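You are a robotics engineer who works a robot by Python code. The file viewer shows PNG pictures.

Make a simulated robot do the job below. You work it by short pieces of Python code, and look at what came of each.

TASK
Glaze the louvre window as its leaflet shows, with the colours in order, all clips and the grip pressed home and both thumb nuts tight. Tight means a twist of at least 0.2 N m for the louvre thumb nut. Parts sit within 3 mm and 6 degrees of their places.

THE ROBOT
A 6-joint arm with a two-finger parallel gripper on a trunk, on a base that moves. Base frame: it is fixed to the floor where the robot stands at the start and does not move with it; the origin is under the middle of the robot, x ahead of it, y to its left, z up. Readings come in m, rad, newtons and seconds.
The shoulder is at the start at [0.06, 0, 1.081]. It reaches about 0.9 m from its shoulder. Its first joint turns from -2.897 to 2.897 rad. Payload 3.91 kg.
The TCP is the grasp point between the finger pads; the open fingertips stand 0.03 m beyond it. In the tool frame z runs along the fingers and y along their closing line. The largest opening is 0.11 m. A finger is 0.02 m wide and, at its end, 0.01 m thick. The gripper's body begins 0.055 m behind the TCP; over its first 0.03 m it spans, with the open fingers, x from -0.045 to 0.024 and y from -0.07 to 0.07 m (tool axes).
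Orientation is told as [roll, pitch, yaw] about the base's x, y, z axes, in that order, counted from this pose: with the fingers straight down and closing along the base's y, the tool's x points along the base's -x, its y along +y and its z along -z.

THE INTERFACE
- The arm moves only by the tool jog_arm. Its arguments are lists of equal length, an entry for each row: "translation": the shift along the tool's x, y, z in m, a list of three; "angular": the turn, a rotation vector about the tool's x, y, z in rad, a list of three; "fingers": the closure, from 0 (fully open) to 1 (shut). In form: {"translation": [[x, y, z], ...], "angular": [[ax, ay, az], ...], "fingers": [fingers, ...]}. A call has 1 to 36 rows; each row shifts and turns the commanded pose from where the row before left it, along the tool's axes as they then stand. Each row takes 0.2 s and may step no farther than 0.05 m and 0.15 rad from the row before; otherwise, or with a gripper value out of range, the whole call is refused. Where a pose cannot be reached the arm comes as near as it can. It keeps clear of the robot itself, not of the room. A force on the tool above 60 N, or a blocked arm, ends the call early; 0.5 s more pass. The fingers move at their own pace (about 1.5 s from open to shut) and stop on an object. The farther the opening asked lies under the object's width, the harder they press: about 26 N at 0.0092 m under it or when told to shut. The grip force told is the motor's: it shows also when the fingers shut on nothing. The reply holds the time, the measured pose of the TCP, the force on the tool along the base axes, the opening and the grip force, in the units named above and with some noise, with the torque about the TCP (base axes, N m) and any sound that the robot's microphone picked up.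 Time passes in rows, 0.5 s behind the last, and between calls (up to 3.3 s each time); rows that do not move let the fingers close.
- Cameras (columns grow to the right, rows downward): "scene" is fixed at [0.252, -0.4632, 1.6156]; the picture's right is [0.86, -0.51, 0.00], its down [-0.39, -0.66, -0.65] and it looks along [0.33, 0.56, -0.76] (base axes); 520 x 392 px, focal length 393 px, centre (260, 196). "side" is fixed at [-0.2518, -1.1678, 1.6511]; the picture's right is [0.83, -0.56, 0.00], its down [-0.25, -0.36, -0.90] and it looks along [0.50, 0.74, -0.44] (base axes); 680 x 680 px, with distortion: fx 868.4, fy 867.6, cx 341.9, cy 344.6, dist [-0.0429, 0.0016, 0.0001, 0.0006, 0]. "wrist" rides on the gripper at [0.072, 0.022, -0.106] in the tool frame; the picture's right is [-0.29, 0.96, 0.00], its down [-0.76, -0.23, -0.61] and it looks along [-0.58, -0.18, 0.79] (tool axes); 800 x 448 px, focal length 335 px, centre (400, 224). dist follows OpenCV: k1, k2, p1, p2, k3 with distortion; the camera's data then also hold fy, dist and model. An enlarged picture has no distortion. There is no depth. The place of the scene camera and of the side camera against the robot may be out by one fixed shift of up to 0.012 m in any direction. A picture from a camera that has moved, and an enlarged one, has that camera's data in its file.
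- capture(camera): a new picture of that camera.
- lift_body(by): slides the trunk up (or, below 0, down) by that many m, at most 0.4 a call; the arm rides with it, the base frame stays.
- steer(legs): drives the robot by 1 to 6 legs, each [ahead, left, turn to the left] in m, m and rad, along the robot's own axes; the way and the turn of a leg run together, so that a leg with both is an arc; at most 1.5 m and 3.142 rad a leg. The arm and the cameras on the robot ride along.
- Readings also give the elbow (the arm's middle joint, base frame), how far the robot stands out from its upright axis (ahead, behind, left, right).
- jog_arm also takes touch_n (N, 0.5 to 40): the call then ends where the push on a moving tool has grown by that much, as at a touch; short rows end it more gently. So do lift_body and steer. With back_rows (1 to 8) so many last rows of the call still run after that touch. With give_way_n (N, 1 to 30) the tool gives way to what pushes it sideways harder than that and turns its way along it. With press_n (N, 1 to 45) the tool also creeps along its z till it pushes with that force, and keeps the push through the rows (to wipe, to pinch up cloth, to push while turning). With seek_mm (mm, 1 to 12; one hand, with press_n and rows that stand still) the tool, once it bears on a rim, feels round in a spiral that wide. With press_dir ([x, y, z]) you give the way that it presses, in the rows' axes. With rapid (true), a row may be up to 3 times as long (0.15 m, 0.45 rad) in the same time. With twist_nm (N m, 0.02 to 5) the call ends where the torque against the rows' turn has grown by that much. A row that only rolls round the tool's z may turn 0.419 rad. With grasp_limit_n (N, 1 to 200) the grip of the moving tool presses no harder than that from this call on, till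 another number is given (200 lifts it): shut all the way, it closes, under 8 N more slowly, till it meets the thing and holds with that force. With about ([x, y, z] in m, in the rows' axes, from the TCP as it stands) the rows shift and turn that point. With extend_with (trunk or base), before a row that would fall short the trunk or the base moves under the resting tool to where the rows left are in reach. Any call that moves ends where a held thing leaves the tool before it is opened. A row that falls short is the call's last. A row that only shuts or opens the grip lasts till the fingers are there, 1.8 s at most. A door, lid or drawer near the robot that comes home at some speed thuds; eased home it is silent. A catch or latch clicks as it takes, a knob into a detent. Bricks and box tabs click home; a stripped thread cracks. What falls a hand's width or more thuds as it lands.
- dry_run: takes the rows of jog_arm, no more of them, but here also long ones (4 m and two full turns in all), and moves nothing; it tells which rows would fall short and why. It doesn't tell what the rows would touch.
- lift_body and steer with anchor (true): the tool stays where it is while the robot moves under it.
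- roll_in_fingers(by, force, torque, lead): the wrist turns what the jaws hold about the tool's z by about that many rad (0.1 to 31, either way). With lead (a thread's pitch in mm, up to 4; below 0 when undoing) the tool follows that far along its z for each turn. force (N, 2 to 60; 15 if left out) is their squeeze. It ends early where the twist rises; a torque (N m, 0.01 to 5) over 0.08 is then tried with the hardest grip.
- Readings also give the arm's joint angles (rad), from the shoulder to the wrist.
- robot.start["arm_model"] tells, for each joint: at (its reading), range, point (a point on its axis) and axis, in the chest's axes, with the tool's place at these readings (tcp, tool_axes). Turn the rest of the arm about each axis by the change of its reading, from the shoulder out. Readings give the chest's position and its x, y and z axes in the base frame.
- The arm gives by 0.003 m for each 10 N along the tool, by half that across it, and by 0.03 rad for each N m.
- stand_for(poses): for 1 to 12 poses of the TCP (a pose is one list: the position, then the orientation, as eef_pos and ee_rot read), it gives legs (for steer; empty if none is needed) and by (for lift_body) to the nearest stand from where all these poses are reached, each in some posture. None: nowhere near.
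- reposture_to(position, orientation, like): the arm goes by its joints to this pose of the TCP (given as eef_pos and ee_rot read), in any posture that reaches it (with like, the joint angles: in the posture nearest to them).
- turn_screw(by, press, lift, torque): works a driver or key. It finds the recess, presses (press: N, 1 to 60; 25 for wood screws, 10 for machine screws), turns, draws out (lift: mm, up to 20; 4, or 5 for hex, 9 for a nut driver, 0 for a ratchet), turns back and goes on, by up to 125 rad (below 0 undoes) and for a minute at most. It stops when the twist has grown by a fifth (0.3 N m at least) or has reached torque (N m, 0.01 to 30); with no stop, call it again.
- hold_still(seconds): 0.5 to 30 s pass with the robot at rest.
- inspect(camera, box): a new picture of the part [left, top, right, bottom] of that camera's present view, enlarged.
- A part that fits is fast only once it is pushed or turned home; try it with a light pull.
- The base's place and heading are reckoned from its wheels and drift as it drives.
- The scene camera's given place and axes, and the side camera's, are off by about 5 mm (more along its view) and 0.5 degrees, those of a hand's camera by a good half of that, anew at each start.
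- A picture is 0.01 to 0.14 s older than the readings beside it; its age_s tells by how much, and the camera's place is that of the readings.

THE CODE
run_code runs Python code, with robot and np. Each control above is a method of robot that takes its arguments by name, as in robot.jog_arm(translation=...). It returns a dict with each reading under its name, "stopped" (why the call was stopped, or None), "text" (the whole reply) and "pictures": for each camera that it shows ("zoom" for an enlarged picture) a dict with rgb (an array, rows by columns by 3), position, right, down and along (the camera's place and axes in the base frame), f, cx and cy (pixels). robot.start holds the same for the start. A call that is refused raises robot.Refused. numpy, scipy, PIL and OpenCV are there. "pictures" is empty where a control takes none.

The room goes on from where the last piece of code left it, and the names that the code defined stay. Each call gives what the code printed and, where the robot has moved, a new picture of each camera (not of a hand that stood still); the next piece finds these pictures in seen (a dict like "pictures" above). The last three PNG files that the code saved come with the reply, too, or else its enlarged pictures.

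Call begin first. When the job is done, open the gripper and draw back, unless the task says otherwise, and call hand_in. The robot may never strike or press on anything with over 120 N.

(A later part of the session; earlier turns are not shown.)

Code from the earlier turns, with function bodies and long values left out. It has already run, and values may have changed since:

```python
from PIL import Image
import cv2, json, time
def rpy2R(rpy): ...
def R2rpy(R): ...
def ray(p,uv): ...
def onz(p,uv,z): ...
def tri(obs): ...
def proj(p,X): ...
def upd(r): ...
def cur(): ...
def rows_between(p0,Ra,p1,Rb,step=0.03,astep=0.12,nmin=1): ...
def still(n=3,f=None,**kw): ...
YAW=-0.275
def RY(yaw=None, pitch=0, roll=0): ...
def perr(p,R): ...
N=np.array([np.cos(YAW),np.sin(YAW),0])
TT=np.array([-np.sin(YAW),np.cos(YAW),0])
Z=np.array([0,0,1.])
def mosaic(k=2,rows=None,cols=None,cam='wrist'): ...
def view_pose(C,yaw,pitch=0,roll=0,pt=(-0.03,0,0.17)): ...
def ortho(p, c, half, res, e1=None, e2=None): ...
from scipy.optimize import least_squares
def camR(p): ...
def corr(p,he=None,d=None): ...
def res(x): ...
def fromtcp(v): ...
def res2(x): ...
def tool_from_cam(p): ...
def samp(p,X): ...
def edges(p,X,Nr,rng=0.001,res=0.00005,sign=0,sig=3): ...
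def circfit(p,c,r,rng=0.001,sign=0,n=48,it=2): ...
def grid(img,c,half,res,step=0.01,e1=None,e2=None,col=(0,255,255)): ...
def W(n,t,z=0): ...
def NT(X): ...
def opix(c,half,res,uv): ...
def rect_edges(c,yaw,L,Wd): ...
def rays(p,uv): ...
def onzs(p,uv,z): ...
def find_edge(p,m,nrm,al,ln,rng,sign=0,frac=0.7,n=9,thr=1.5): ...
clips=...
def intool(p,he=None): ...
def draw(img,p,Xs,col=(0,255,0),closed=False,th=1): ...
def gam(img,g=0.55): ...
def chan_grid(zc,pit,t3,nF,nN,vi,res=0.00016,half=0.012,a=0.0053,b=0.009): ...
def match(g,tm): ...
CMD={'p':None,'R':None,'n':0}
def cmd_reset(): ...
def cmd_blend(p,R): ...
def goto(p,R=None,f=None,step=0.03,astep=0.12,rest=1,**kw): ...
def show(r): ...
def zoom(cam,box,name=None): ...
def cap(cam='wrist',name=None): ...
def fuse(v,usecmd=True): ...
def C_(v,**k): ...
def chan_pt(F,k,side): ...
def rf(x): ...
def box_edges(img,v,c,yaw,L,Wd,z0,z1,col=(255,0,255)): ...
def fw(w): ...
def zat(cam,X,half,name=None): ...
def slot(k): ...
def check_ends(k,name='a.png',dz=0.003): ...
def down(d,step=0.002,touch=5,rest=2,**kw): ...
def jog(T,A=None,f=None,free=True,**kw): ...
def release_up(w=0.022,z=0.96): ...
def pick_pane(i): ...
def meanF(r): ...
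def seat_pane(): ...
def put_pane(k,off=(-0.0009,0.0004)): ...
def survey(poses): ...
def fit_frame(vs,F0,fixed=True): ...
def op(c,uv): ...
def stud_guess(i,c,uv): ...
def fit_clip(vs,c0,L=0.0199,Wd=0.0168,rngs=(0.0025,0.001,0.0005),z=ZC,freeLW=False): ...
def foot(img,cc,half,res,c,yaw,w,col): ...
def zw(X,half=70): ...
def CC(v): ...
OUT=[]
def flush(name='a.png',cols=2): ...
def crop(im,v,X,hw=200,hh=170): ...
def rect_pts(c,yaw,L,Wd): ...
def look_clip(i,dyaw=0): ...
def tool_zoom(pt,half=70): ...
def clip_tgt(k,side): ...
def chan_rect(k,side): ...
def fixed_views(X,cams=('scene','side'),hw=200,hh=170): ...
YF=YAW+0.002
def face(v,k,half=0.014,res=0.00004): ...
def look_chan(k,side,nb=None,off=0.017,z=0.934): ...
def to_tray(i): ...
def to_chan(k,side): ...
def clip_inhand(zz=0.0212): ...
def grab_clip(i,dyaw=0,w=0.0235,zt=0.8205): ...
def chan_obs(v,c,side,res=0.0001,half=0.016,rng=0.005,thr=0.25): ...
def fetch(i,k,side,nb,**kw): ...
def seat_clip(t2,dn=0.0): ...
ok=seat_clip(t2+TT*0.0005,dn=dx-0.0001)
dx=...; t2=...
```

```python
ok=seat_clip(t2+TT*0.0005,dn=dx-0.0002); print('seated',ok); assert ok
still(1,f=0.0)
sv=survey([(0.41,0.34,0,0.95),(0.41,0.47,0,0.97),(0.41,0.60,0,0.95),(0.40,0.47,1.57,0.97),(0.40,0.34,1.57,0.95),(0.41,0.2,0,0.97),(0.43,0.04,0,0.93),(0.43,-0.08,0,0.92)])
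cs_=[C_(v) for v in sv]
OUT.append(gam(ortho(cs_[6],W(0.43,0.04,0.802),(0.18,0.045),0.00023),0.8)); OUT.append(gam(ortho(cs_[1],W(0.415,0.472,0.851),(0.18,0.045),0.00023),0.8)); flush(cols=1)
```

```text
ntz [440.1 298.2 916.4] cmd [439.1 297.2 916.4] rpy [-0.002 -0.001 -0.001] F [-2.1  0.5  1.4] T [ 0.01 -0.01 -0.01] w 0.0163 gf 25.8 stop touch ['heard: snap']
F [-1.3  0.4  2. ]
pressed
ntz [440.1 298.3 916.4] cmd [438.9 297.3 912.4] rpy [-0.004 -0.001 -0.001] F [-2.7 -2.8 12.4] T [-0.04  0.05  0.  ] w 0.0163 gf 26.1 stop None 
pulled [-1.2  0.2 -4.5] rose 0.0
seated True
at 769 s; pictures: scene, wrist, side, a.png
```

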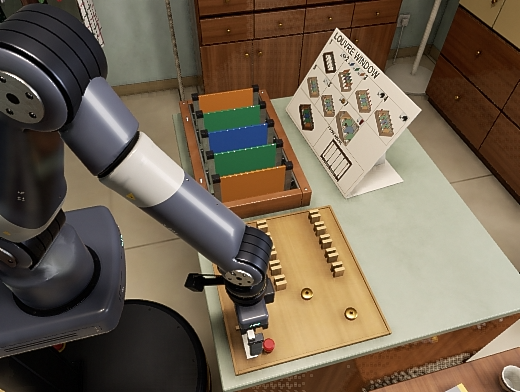

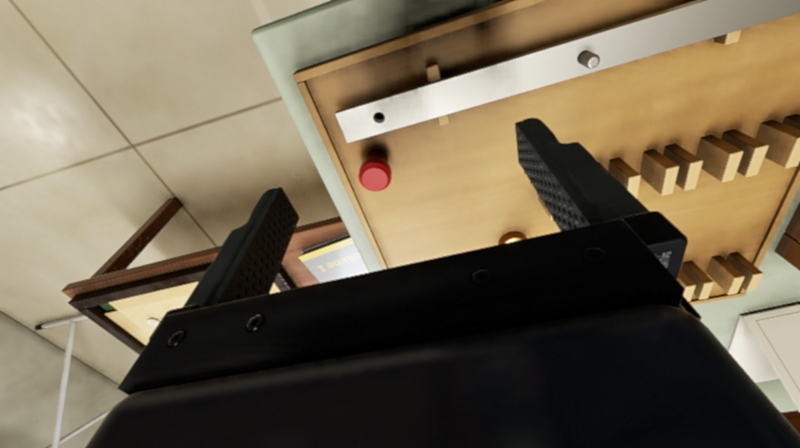

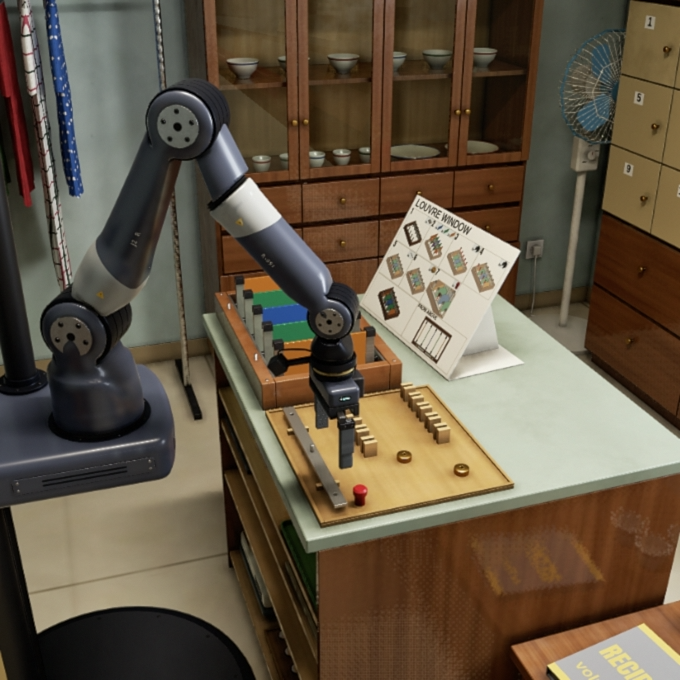

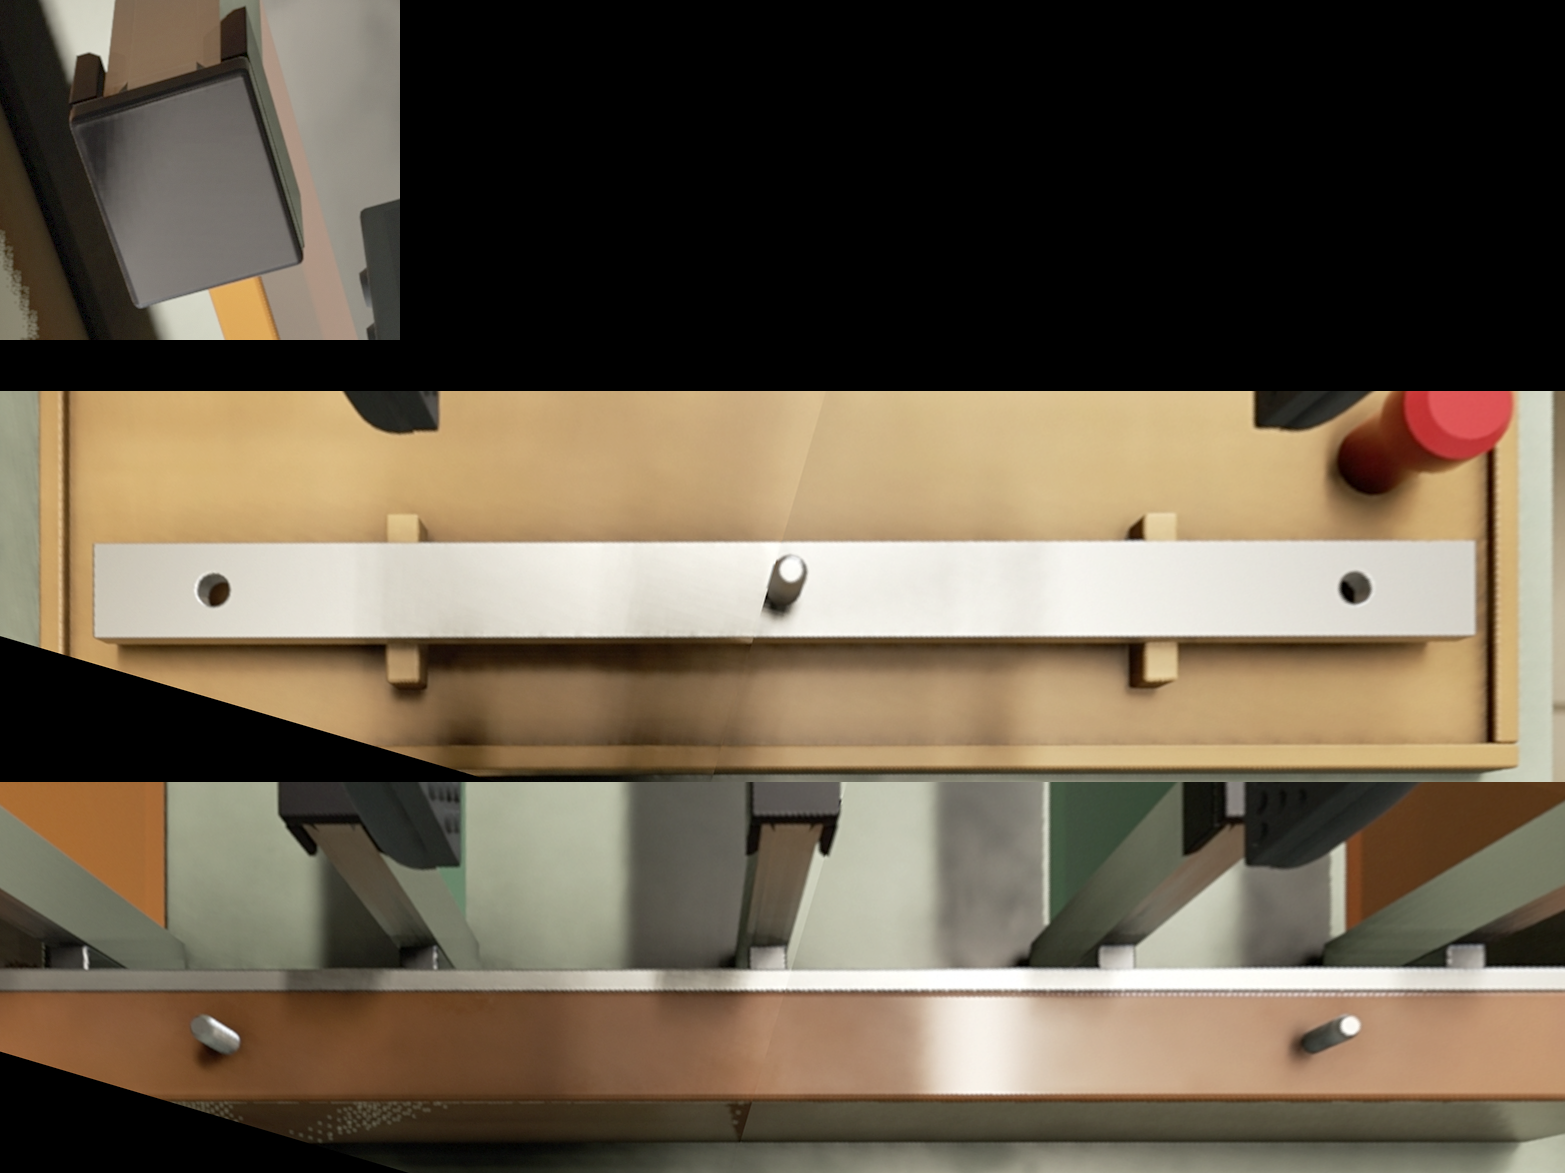

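```python
studs=[W(0.4039,0.3415,0.851),W(0.4035,0.6057,0.851)]
for j in range(2):
    ob=[]
    for i,v in enumerate(cs_[:6]):
        f=circfit(v,studs[j],0.0023,rng=0.0016,sign=-1,n=32,it=3)
        if f and 0.0018<f[1]<0.0032 and f[2]<0.08: ob.append((v,proj(v,f[0]))); print(j,i,NT(f[0]-studs[j])*1000,round(f[1]*1000,2),round(f[2],3))
    if len(ob)>2: X_,e=tri(ob); print(NT(X_)*1000,e)
BARC=W(0.4293,0.0397,0.801); YB=YF+np.pi/2; GOFF=0.027
g_=BARC+TT*GOFF
goto(W(0.43,0.0,0.95),RY(YF)); goto([g_[0],g_[1],0.93],RY(YB),f=fw(0.05)); r=goto([g_[0],g_[1],0.86],step=0.012); show(r)
def bar_meas(v,c,al,nr,zb,offs,hw=0.011,rng=0.003):
    """fit the two long edges; returns offset across at c, angle, width"""
    A=[];b=[]
    for sg in (1,-1):
        Xs=np.array([c+al*o+nr*sg*hw for o in offs]); Xs[:,2]=zb
        s_,w_=edges(v,Xs,np.tile(nr*sg,(len(offs),1)),rng=rng)
        for o,s1,w1 in zip(offs,s_,w_):
            if w1>1: A.append([1,o,sg]); b.append(sg*s1)
    A=np.array(A);b=np.array(b); f=least_squares(lambda x:(A@x-b)*1000,np.zeros(3),loss='cauchy',f_scale=0.1)
    return f.x[0],f.x[1],2*(hw+f.x[2]),np.median(abs(f.fun))
v=CC(zoom('wrist',[220,0,620,224])); o=bar_meas(v,g_,TT,N,0.801,np.linspace(-0.055,0.03,18)); print(o)
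cc=g_-TT*0.01; OUT.append(gam(ortho(v,cc,(0.06,0.03),0.00012),0.8)); flush()
```

```text
0 0 [-0.2922  0.2244  0.    ] 2.13 0.021
0 1 [ 0.0454 -0.0764  0.    ] 2.16 0.032
0 2 [ 0.2859 -0.5726  0.    ] 2.1 0.076
0 4 [-0.9171  0.3003  0.    ] 2.02 0.025
0 5 [-0.1968 -0.2883  0.    ] 2.0 0.029
[403.6195 341.5531 851.2284] [0.21, 0.25, 0.47, 0.68, 0.41]
1 2 [ 0.6261 -0.5941  0.    ] 2.11 0.024
1 4 [-0.3849 -0.2279  0.    ] 2.44 0.069
ntz [430.   67.7 858.7] cmd [429.3  66.8 859.9] rpy [0.002 0.    1.573] F [ 0.6 -0.2 -0.5] T [-0.02  0.    0.  ] w 0.05 gf 0.0 stop None 
(np.float64(0.00025918316733588746), np.float64(-0.004516865193862939), np.float64(0.022254288902589757), np.float64(0.07459623931083884))
at 775 s; pictures: scene, wrist, side, a.png
```

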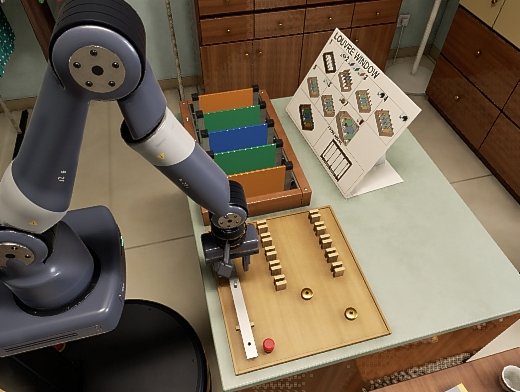

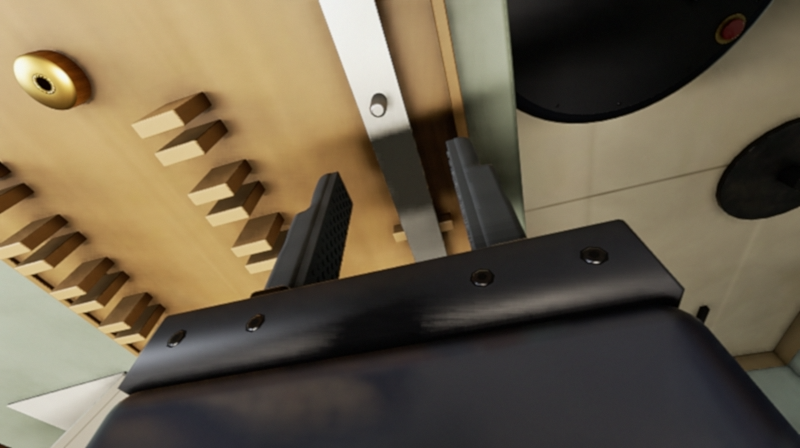

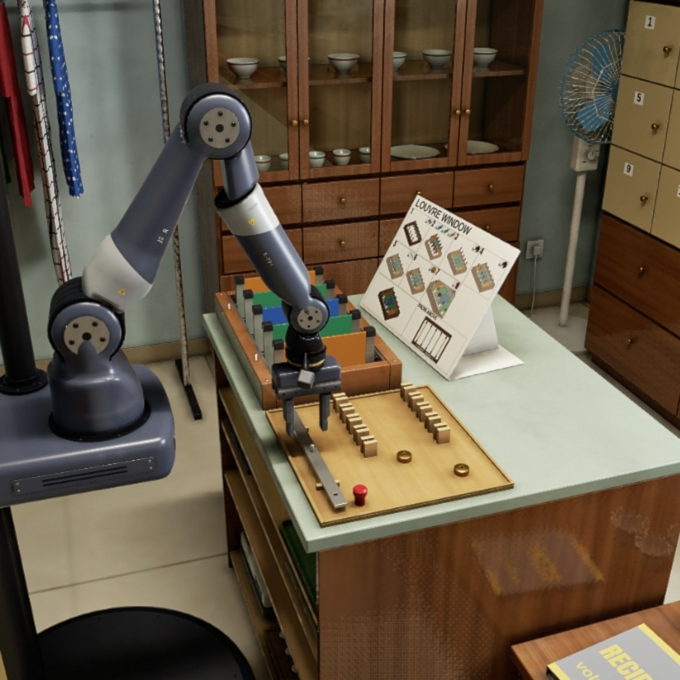

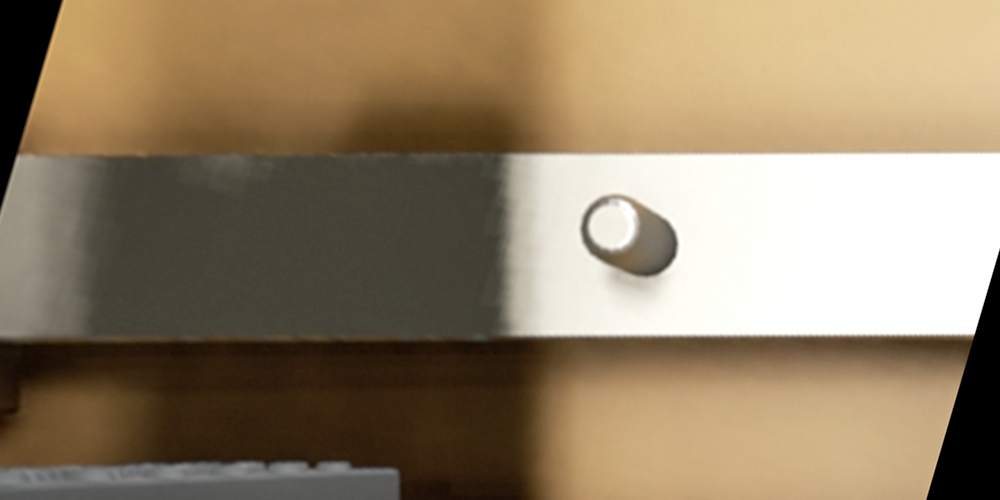

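```python
g_=g_+N*0.0002
r=goto([g_[0],g_[1],0.845],f=fw(0.031),step=0.01); r=still(2)
r=down(0.02,0.002,4); show(r); assert not r['stopped']
z,q=tool_zoom([0.012,0,0.024],90); OUT.append(gam(z['rgb'],0.7))
r=still(1,f=1.0,free=False); r=still(4,free=False); show(r)
r=goto([g_[0],g_[1],0.84],step=0.004); r=goto([g_[0],g_[1],0.90],step=0.012); r=still(5); show(r); print(meanF(r))
z,q=tool_zoom([0.012,0,0.024],90); OUT.append(gam(z['rgb'],0.7))
zb=zoom('side',[255,340,375,480]); OUT.append(gam(cv2.resize(zb['rgb'],(448,448)),0.8)); flush(cols=2)
```

```text
ntz [429.7  66.3 824.6] cmd [429.5  66.7 824.9] rpy [0.002 0.002 1.573] F [ 0.1  0.7 -0.6] T [ 0.02 -0.01 -0.01] w 0.0309 gf 0.0 stop None 
ntz [429.4  66.3 825.1] cmd [429.5  66.7 824.9] rpy [0.002 0.    1.573] F [-1.  -0.2  1.6] T [ 0.12 -0.04  0.05] w 0.0215 gf 25.8 stop None 
ntz [428.8  67.7 899.2] cmd [429.5  66.8 900. ] rpy [0.002 0.    1.573] F [ 0.4 -0.2 -1.3] T [0.07 0.01 0.  ] w 0.0215 gf 26.0 stop None 
[-0.0128 -0.1387 -1.18  ]
at 785 s; pictures: scene, wrist, side, a.png
```

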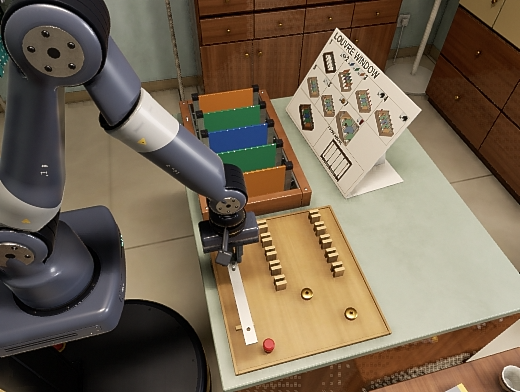

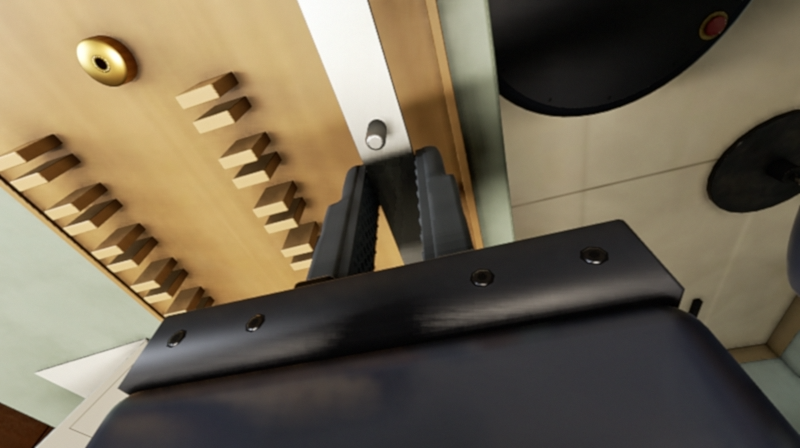

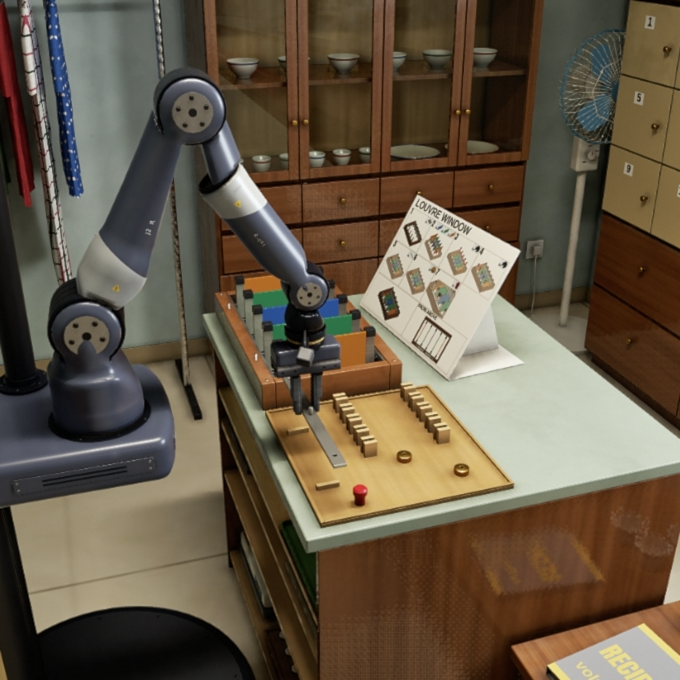

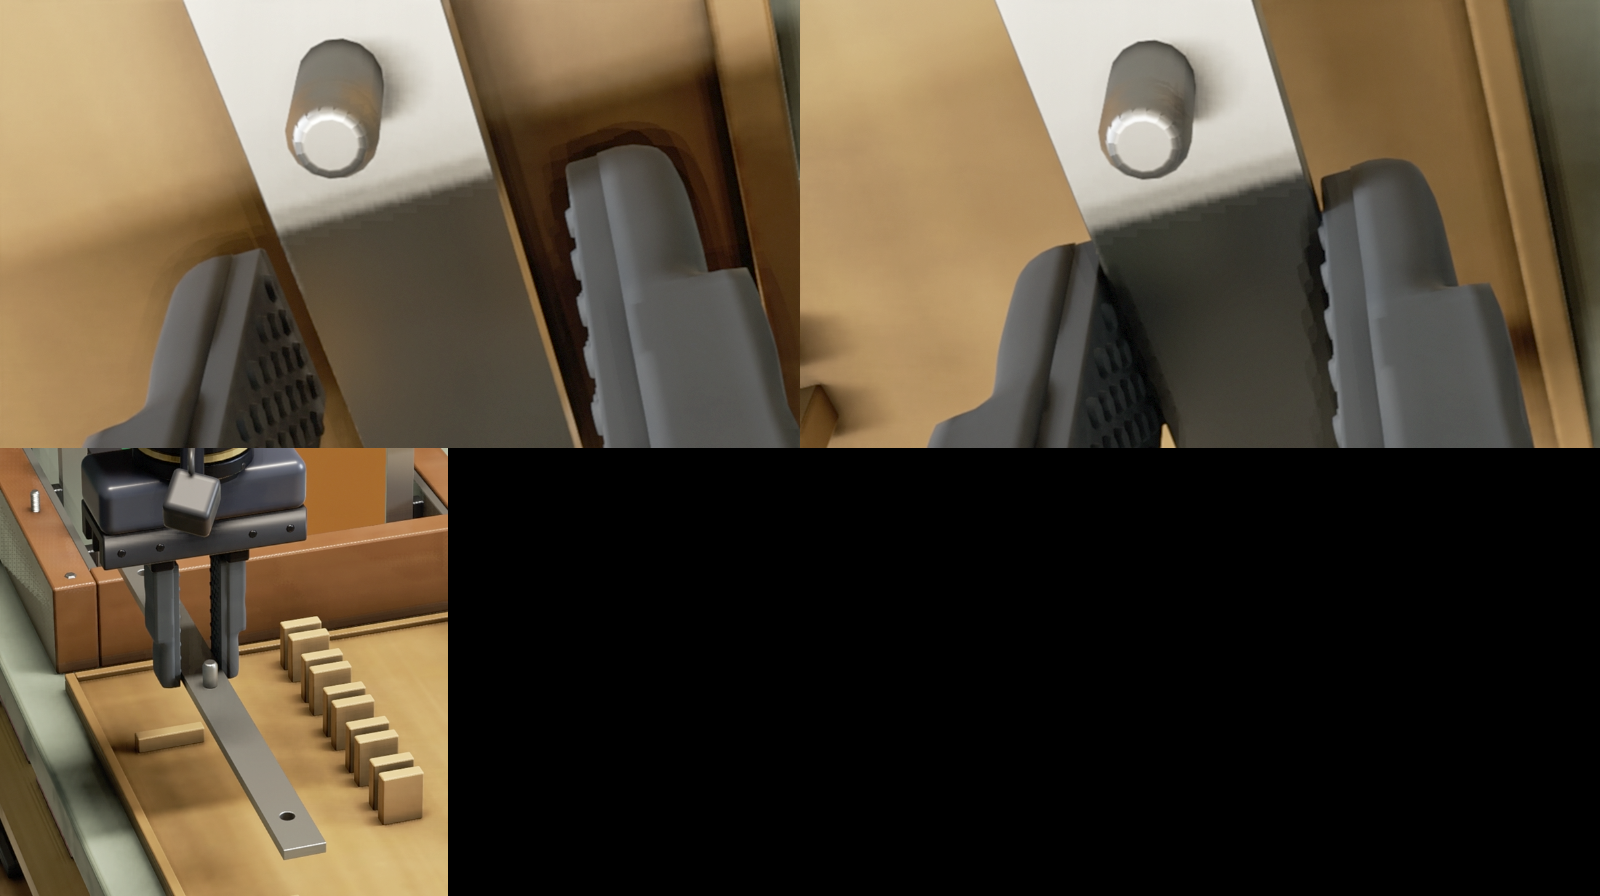

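```python
studs=[W(0.4037,0.3415,0.8512),W(0.4036,0.6055,0.8512)]
def fz(j,cam): return zat(cam,studs[j]+TT*0.006,22 if cam=='scene' else 28)
REF={(j,cam):fz(j,cam) for j in range(2) for cam in ('scene','side')}
FC=(studs[0]+studs[1])/2; hv=FC+TT*(GOFF+0.0003)
goto([*CMD['p'][:2],0.96],step=0.015); goto(W(0.395,0.25,0.96),step=0.02); goto(np.r_[(hv-N*0.005)[:2],0.96],step=0.02)
goto([hv[0],hv[1],0.94],step=0.008)
r=down(0.94-0.8855,0.004,3); show(r)
HOV={(j,cam):fz(j,cam) for j in range(2) for cam in ('scene','side')}
for D_ in (REF,HOV):
    for key,z in D_.items():
        im=gam(z['rgb'],0.8); im=cv2.resize(im,None,fx=400/im.shape[1],fy=400/im.shape[1],interpolation=cv2.INTER_AREA); h=im.shape[0]; OUT.append(im[h//2-150:h//2+150])
flush(cols=4)
hm=mosaic(4,rows=[0,1,2],cols=[0,1,2]); v=CC(hm)
Image.fromarray(gam(ortho(v,FC+TT*0.03+N*0.015+Z*0.01,(0.12,0.05),0.00016),0.8)).save('b.png')
```

```text
ntz [403.  501.  883.6] cmd [403.6 500.8 885.4] rpy [0.002 0.002 1.573] F [-0.4  0.1 -1.2] T [ 0.02 -0.    0.03] w 0.0215 gf 26.4 stop None
at 797 s; pictures: scene, wrist, side, a.png, b.png
```

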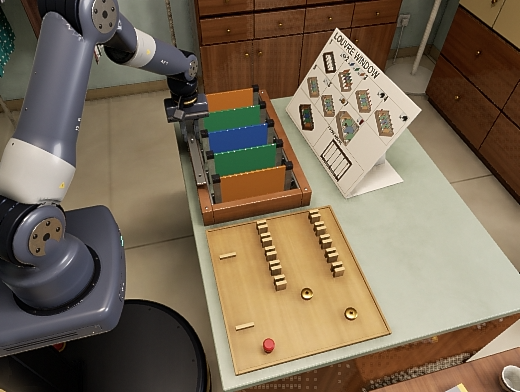

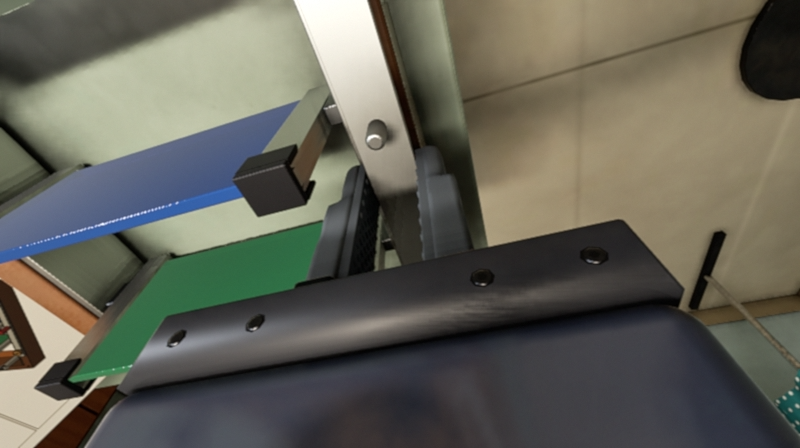

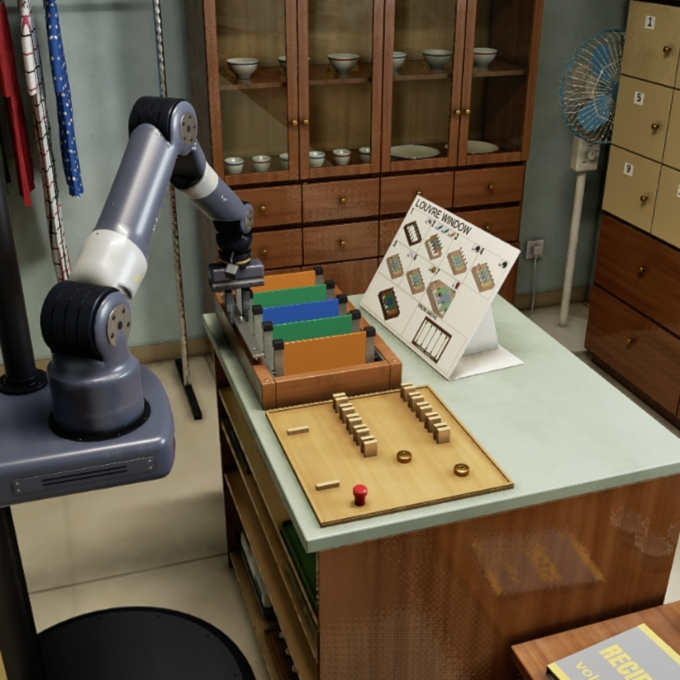

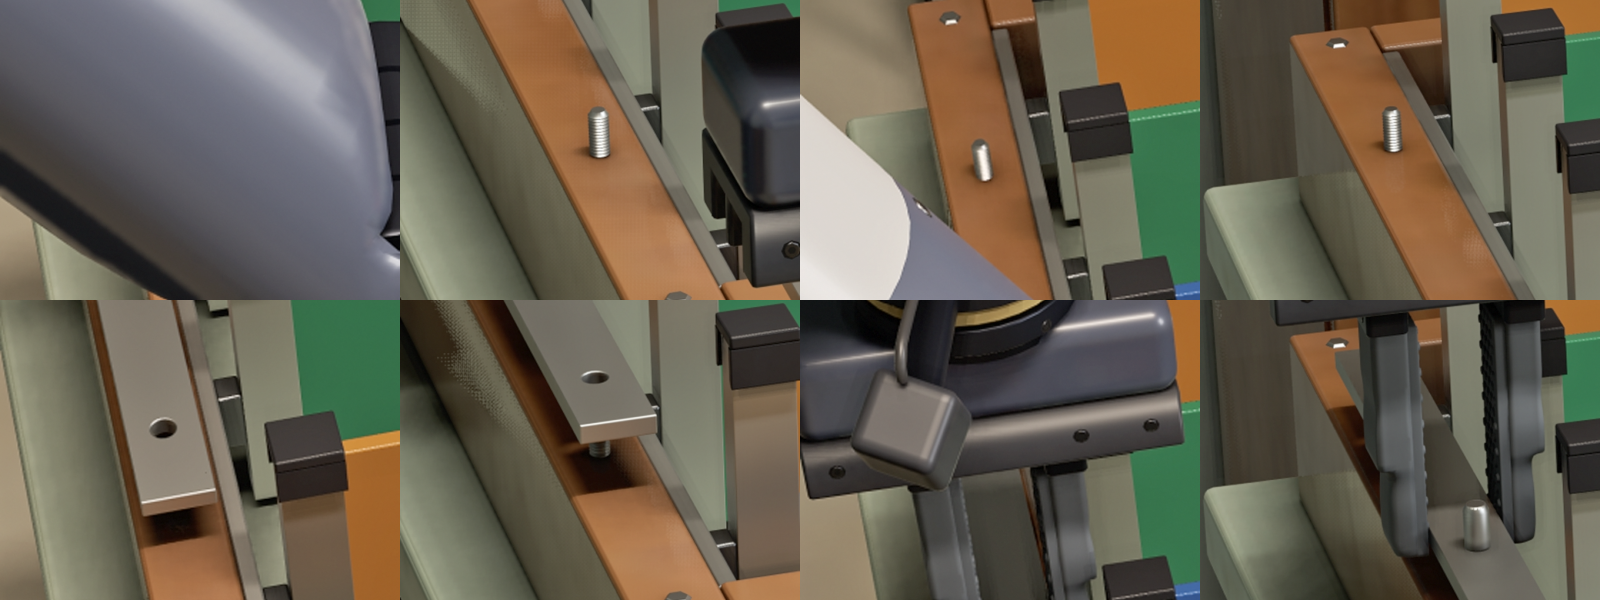

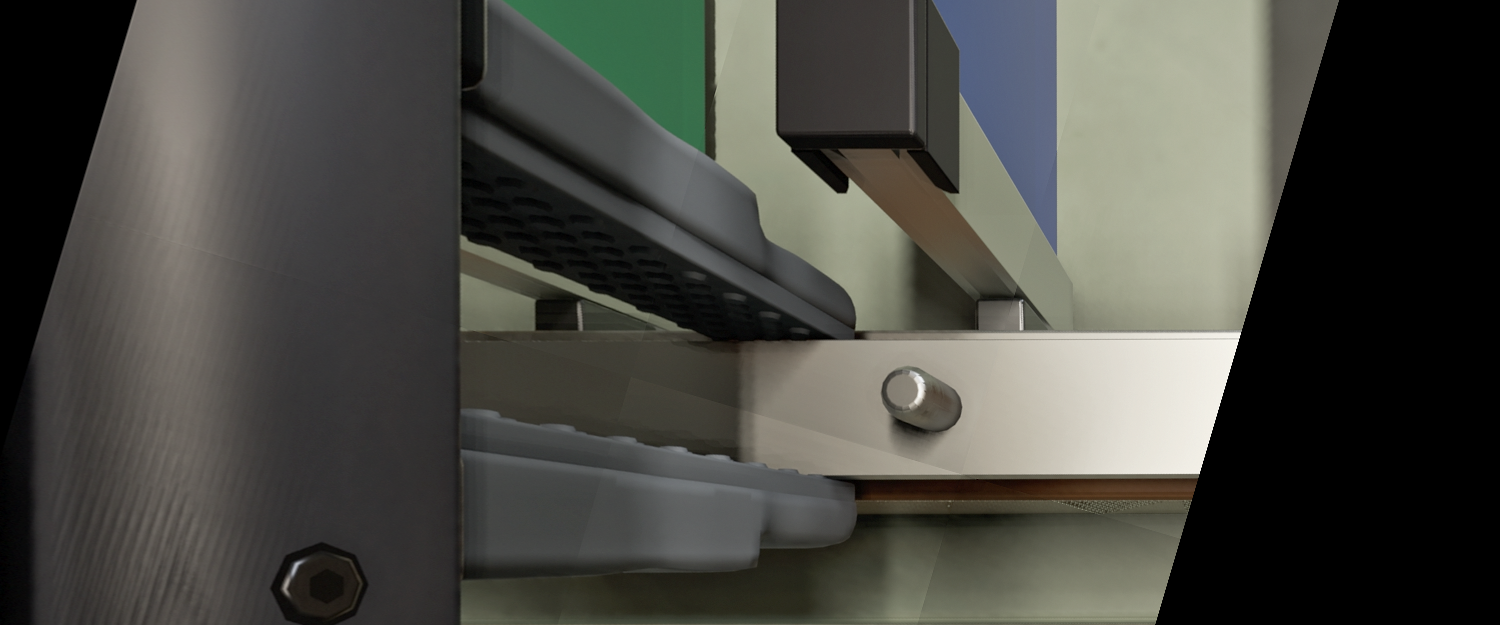

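```python
def clip_c(F,k,side):
    n0,t0,yw,z0=F; e1=np.array([np.cos(YAW+yw),np.sin(YAW+yw),0]); e2=np.array([-e1[1],e1[0],0]); return W(n0,t0,z0)+e1*side*0.0948+e2*(k-2)*0.088
def bar_vs_frame(hm,show_=True):
    v=CC(hm); ztop=v['tcp'][2]-0.024; cb=np.r_[v['tcp'][:2],ztop]
    o=bar_meas(v,cb,TT,N,ztop,np.linspace(-0.07,-0.016,16),rng=0.0008+0.0004); print('bar off n, slope, width',np.round(np.array(o[:3])*1000,2))
    # pin base: round end toward the camera
    pc=cb-TT*0.0275+N*o[0]; th=np.radians(np.linspace(-55,45,21)); d0=(v['position']-pc)[:2]; a0=np.arctan2(d0[1],d0[0]); Nr=np.stack([np.cos(a0+th),np.sin(a0+th),0*th],1)
    s_,w_=edges(v,pc+0.004*Nr,Nr,rng=0.0015,sign=1); 
    dt=np.median((s_[abs(Nr@TT)>0.7])/(Nr@TT)[abs(Nr@TT)>0.7]); pin=pc+TT*dt; print('pin',NT(pin)*1000)
    # frame from the clips
    F=np.array([0.5340,0.4735,0.002,0.8935]); 
    for rng in (0.002,0.0008,0.0004):
        EO=[]
        for k,sd in ((2,-1),(3,1),(2,1),(3,-1)):
            c=clip_c(F,k,sd)
            for ei,(m,nr,al,ln) in enumerate(rect_edges(c,YAW+F[2],0.0199,0.0163)):
                dv=v['position']-m
                if dv@nr/np.linalg.norm(dv)>-0.02: continue
                e=find_edge(v,m,nr,al,ln,rng*(1 if k==2 else 1.5),sign=1,frac=0.5)
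                if e is not None: EO.append((k,sd,ei,e))
        def f(x): 
            out=[]
            for k,sd,ei,e in EO:
                m,nr,_,_=rect_edges(clip_c(x,k,sd),YAW+x[2],0.0199,0.0163)[ei]; out.append((onzs(v,e,x[3])-m)@nr/0.00015)
            return np.concatenate(out+[[(x[3]-0.8935)/0.002,(x[2]-0.002)/0.005]])
        s2=least_squares(f,F,loss='cauchy',x_scale=0.001); F=s2.x
    print('frame',F*1000,[(k,sd,ei) for k,sd,ei,_ in EO],s2.fun.round(1))
    zr=F[3]-0.0595; offs=np.linspace(-0.06,0.012,20); Xs=np.array([W(F[0]-0.1122,F[1]+o_,zr) for o_ in offs])
    s_,w_=edges(v,Xs,np.tile(N,(20,1)),rng=0.0007); ok=w_>1; g=least_squares(lambda x:(x[0]+x[1]*offs[ok]-s_[ok])*1000,[0,0],loss='cauchy',f_scale=0.05); print('strip off, slope',g.x*1000,ok.sum())
    print('studs middle - pin (n,t)',(np.array([F[0]-0.1301,F[1]])-NT(pin)[:2])*1000)
    if show_:
        im=gam(v['rgb'],0.6)
        for k,sd in ((2,-1),(3,1)): draw(im,v,rect_pts(clip_c(F,k,sd),YAW+F[2],0.0199,0.0163),(0,255,0),True,2)
        draw(im,v,[pin+0.004*np.array([np.cos(a),np.sin(a),0]) for a in np.linspace(0,6.3,30)],(255,0,0),True,1); draw(im,v,Xs[[0,-1]],(255,0,255))
        OUT.append(im[:1000,700:1900]); 
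    return F,pin,o,g.x
res_=bar_vs_frame(hm); flush()
```

```text
bar off n, slope, width [-0.18 -3.96 21.63]
pin [403.4489 473.83   860.5358]
frame [535.167  473.3961   1.765  893.501 ] [(2, -1, 0), (2, -1, 2)] [-0.1  0.1  0.1 -0.1  0.  -0. ]
strip off, slope [-0.3278 -1.7105] 16
studs middle - pin (n,t) [ 1.6181 -0.4339]
at 797 s; pictures: a.png
```

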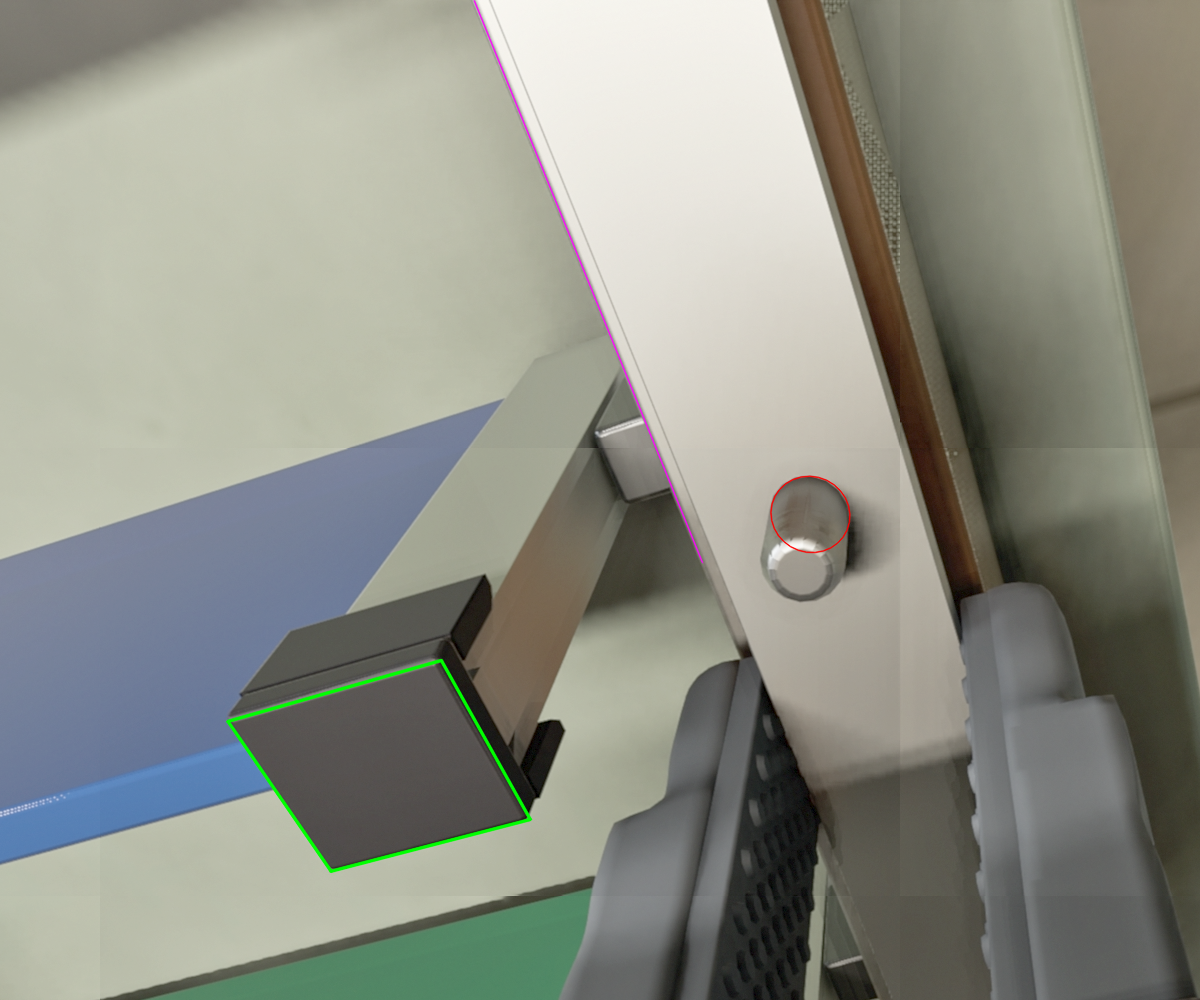

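```python
r=goto(CMD['p']+W(0.0008,-0.0006,-0.002),RY(YB-0.002),rest=3,free=False); show(r)
hm=mosaic(4,rows=[0,1],cols=[1,2]); res_=bar_vs_frame(hm,False)
r=down(0.010,0.001,3.5); show(r); r=still(4,free=False); print(meanF(r))
for j,cam in ((0,'scene'),(0,'side'),(1,'side')):
    im=gam(fz(j,cam)['rgb'],0.8); im=cv2.resize(im,None,fx=520/im.shape[1],fy=520/im.shape[1],interpolation=cv2.INTER_AREA); h=im.shape[0]; OUT.append(im[h//2-190:h//2+190])
flush(cols=3)
```

```text
ntz [404.6 500.1 881.8] cmd [404.4 500.2 883.4] rpy [0.002 0.002 1.573] F [ 0.2  0.5 -1.4] T [0.   0.02 0.02] w 0.0215 gf 25.5 stop None 
bar off n, slope, width [ 0.24 -3.7  22.41]
pin [404.6693 473.1605 858.6989]
frame [535.1765 473.74     1.8738 893.5004] [(2, -1, 0), (2, -1, 2)] [-0.1  0.1  0.  -0.   0.  -0. ]
strip off, slope [-0.4229 -2.519 ] 17
studs middle - pin (n,t) [0.4071 0.5795]
ntz [404.6 501.  872.3] cmd [404.4 500.3 873.3] rpy [0.002 0.002 1.572] F [ 0.4  0.8 -0.6] T [ 0.02  0.02 -0.02] w 0.0215 gf 26.1 stop None 
[-0.3198  0.0656 -0.95  ]
at 801 s; pictures: scene, wrist, side, a.png
```

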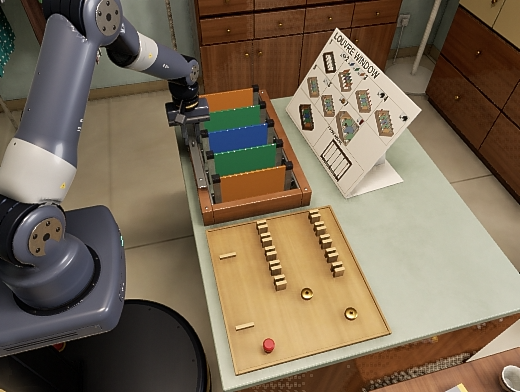

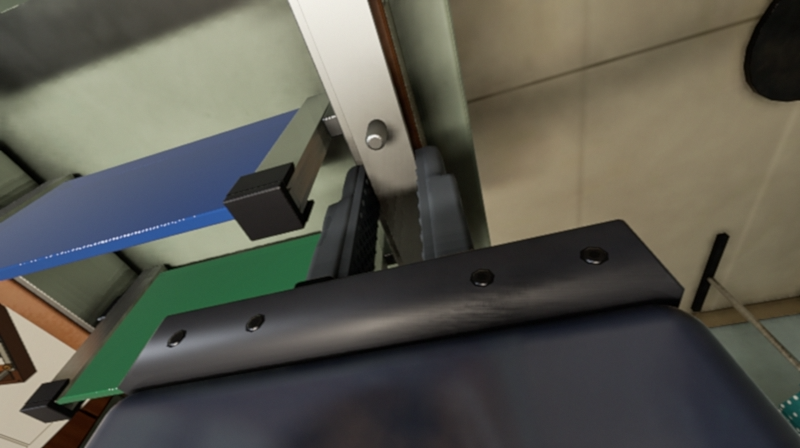

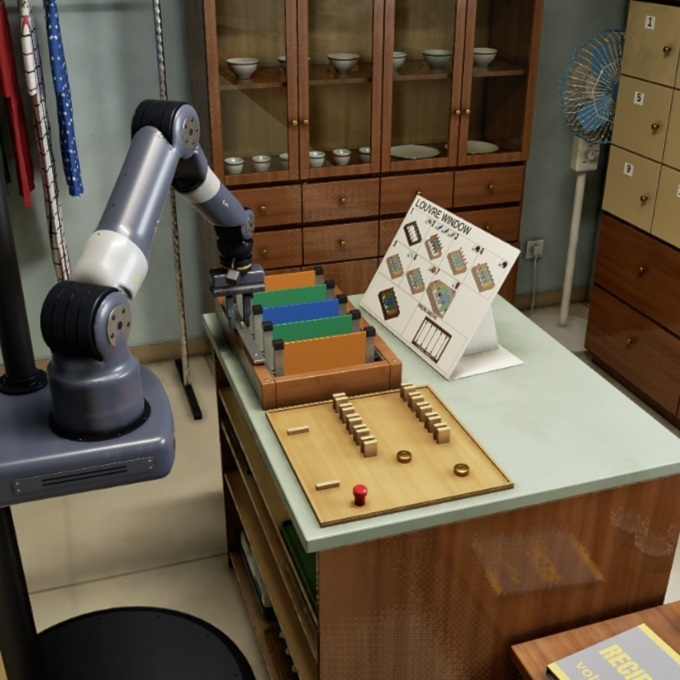

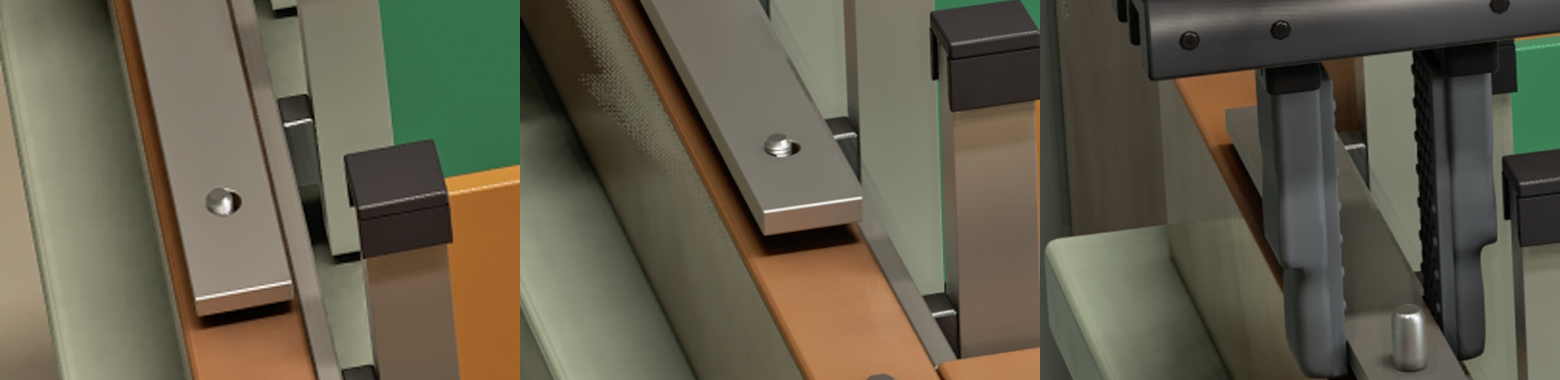

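```python
goto(CMD['p']-N*0.0004,free=False)
r=down(0.014,0.001,3); show(r); r=still(3,free=False); print(meanF(r))
r=still(1,f=fw(0.028),free=False); r=still(3,free=False); show(r)
r=goto([*CMD['p'][:2],0.90],step=0.006); r=goto([*CMD['p'][:2],0.97],step=0.015)
r=goto(W(0.41,0.47,0.97),RY(YF),f=0.0)
hm=mosaic(2); v=CC(hm); OUT.append(gam(ortho(v,W(0.415,0.472,0.84),(0.18,0.04),0.00023),0.8))
row=[]
for j,cam in ((0,'scene'),(0,'side'),(1,'side')):
    im=gam(fz(j,cam)['rgb'],0.8); im=cv2.resize(im,None,fx=520/im.shape[1],fy=520/im.shape[1],interpolation=cv2.INTER_AREA); h=im.shape[0]; row.append(im[h//2-170:h//2+170])
OUT.append(np.hstack(row)); flush(cols=1)
```

```text
ntz [403.5 500.5 870.4] cmd [404.  500.3 870.4] rpy [0.002 0.002 1.573] F [-0.7  0.3 -0.4] T [0.05 0.   0.  ] w 0.0214 gf 26.3 stop touch 
[-0.4566  0.2556 -0.67  ]
ntz [403.8 500.4 870.6] cmd [404.  500.3 870.4] rpy [0.002 0.002 1.573] F [ 0.2 -0.3  0. ] T [ 0.01 -0.02  0.03] w 0.0279 gf 0.0 stop None
at 811 s; pictures: scene, wrist, side, a.png
```

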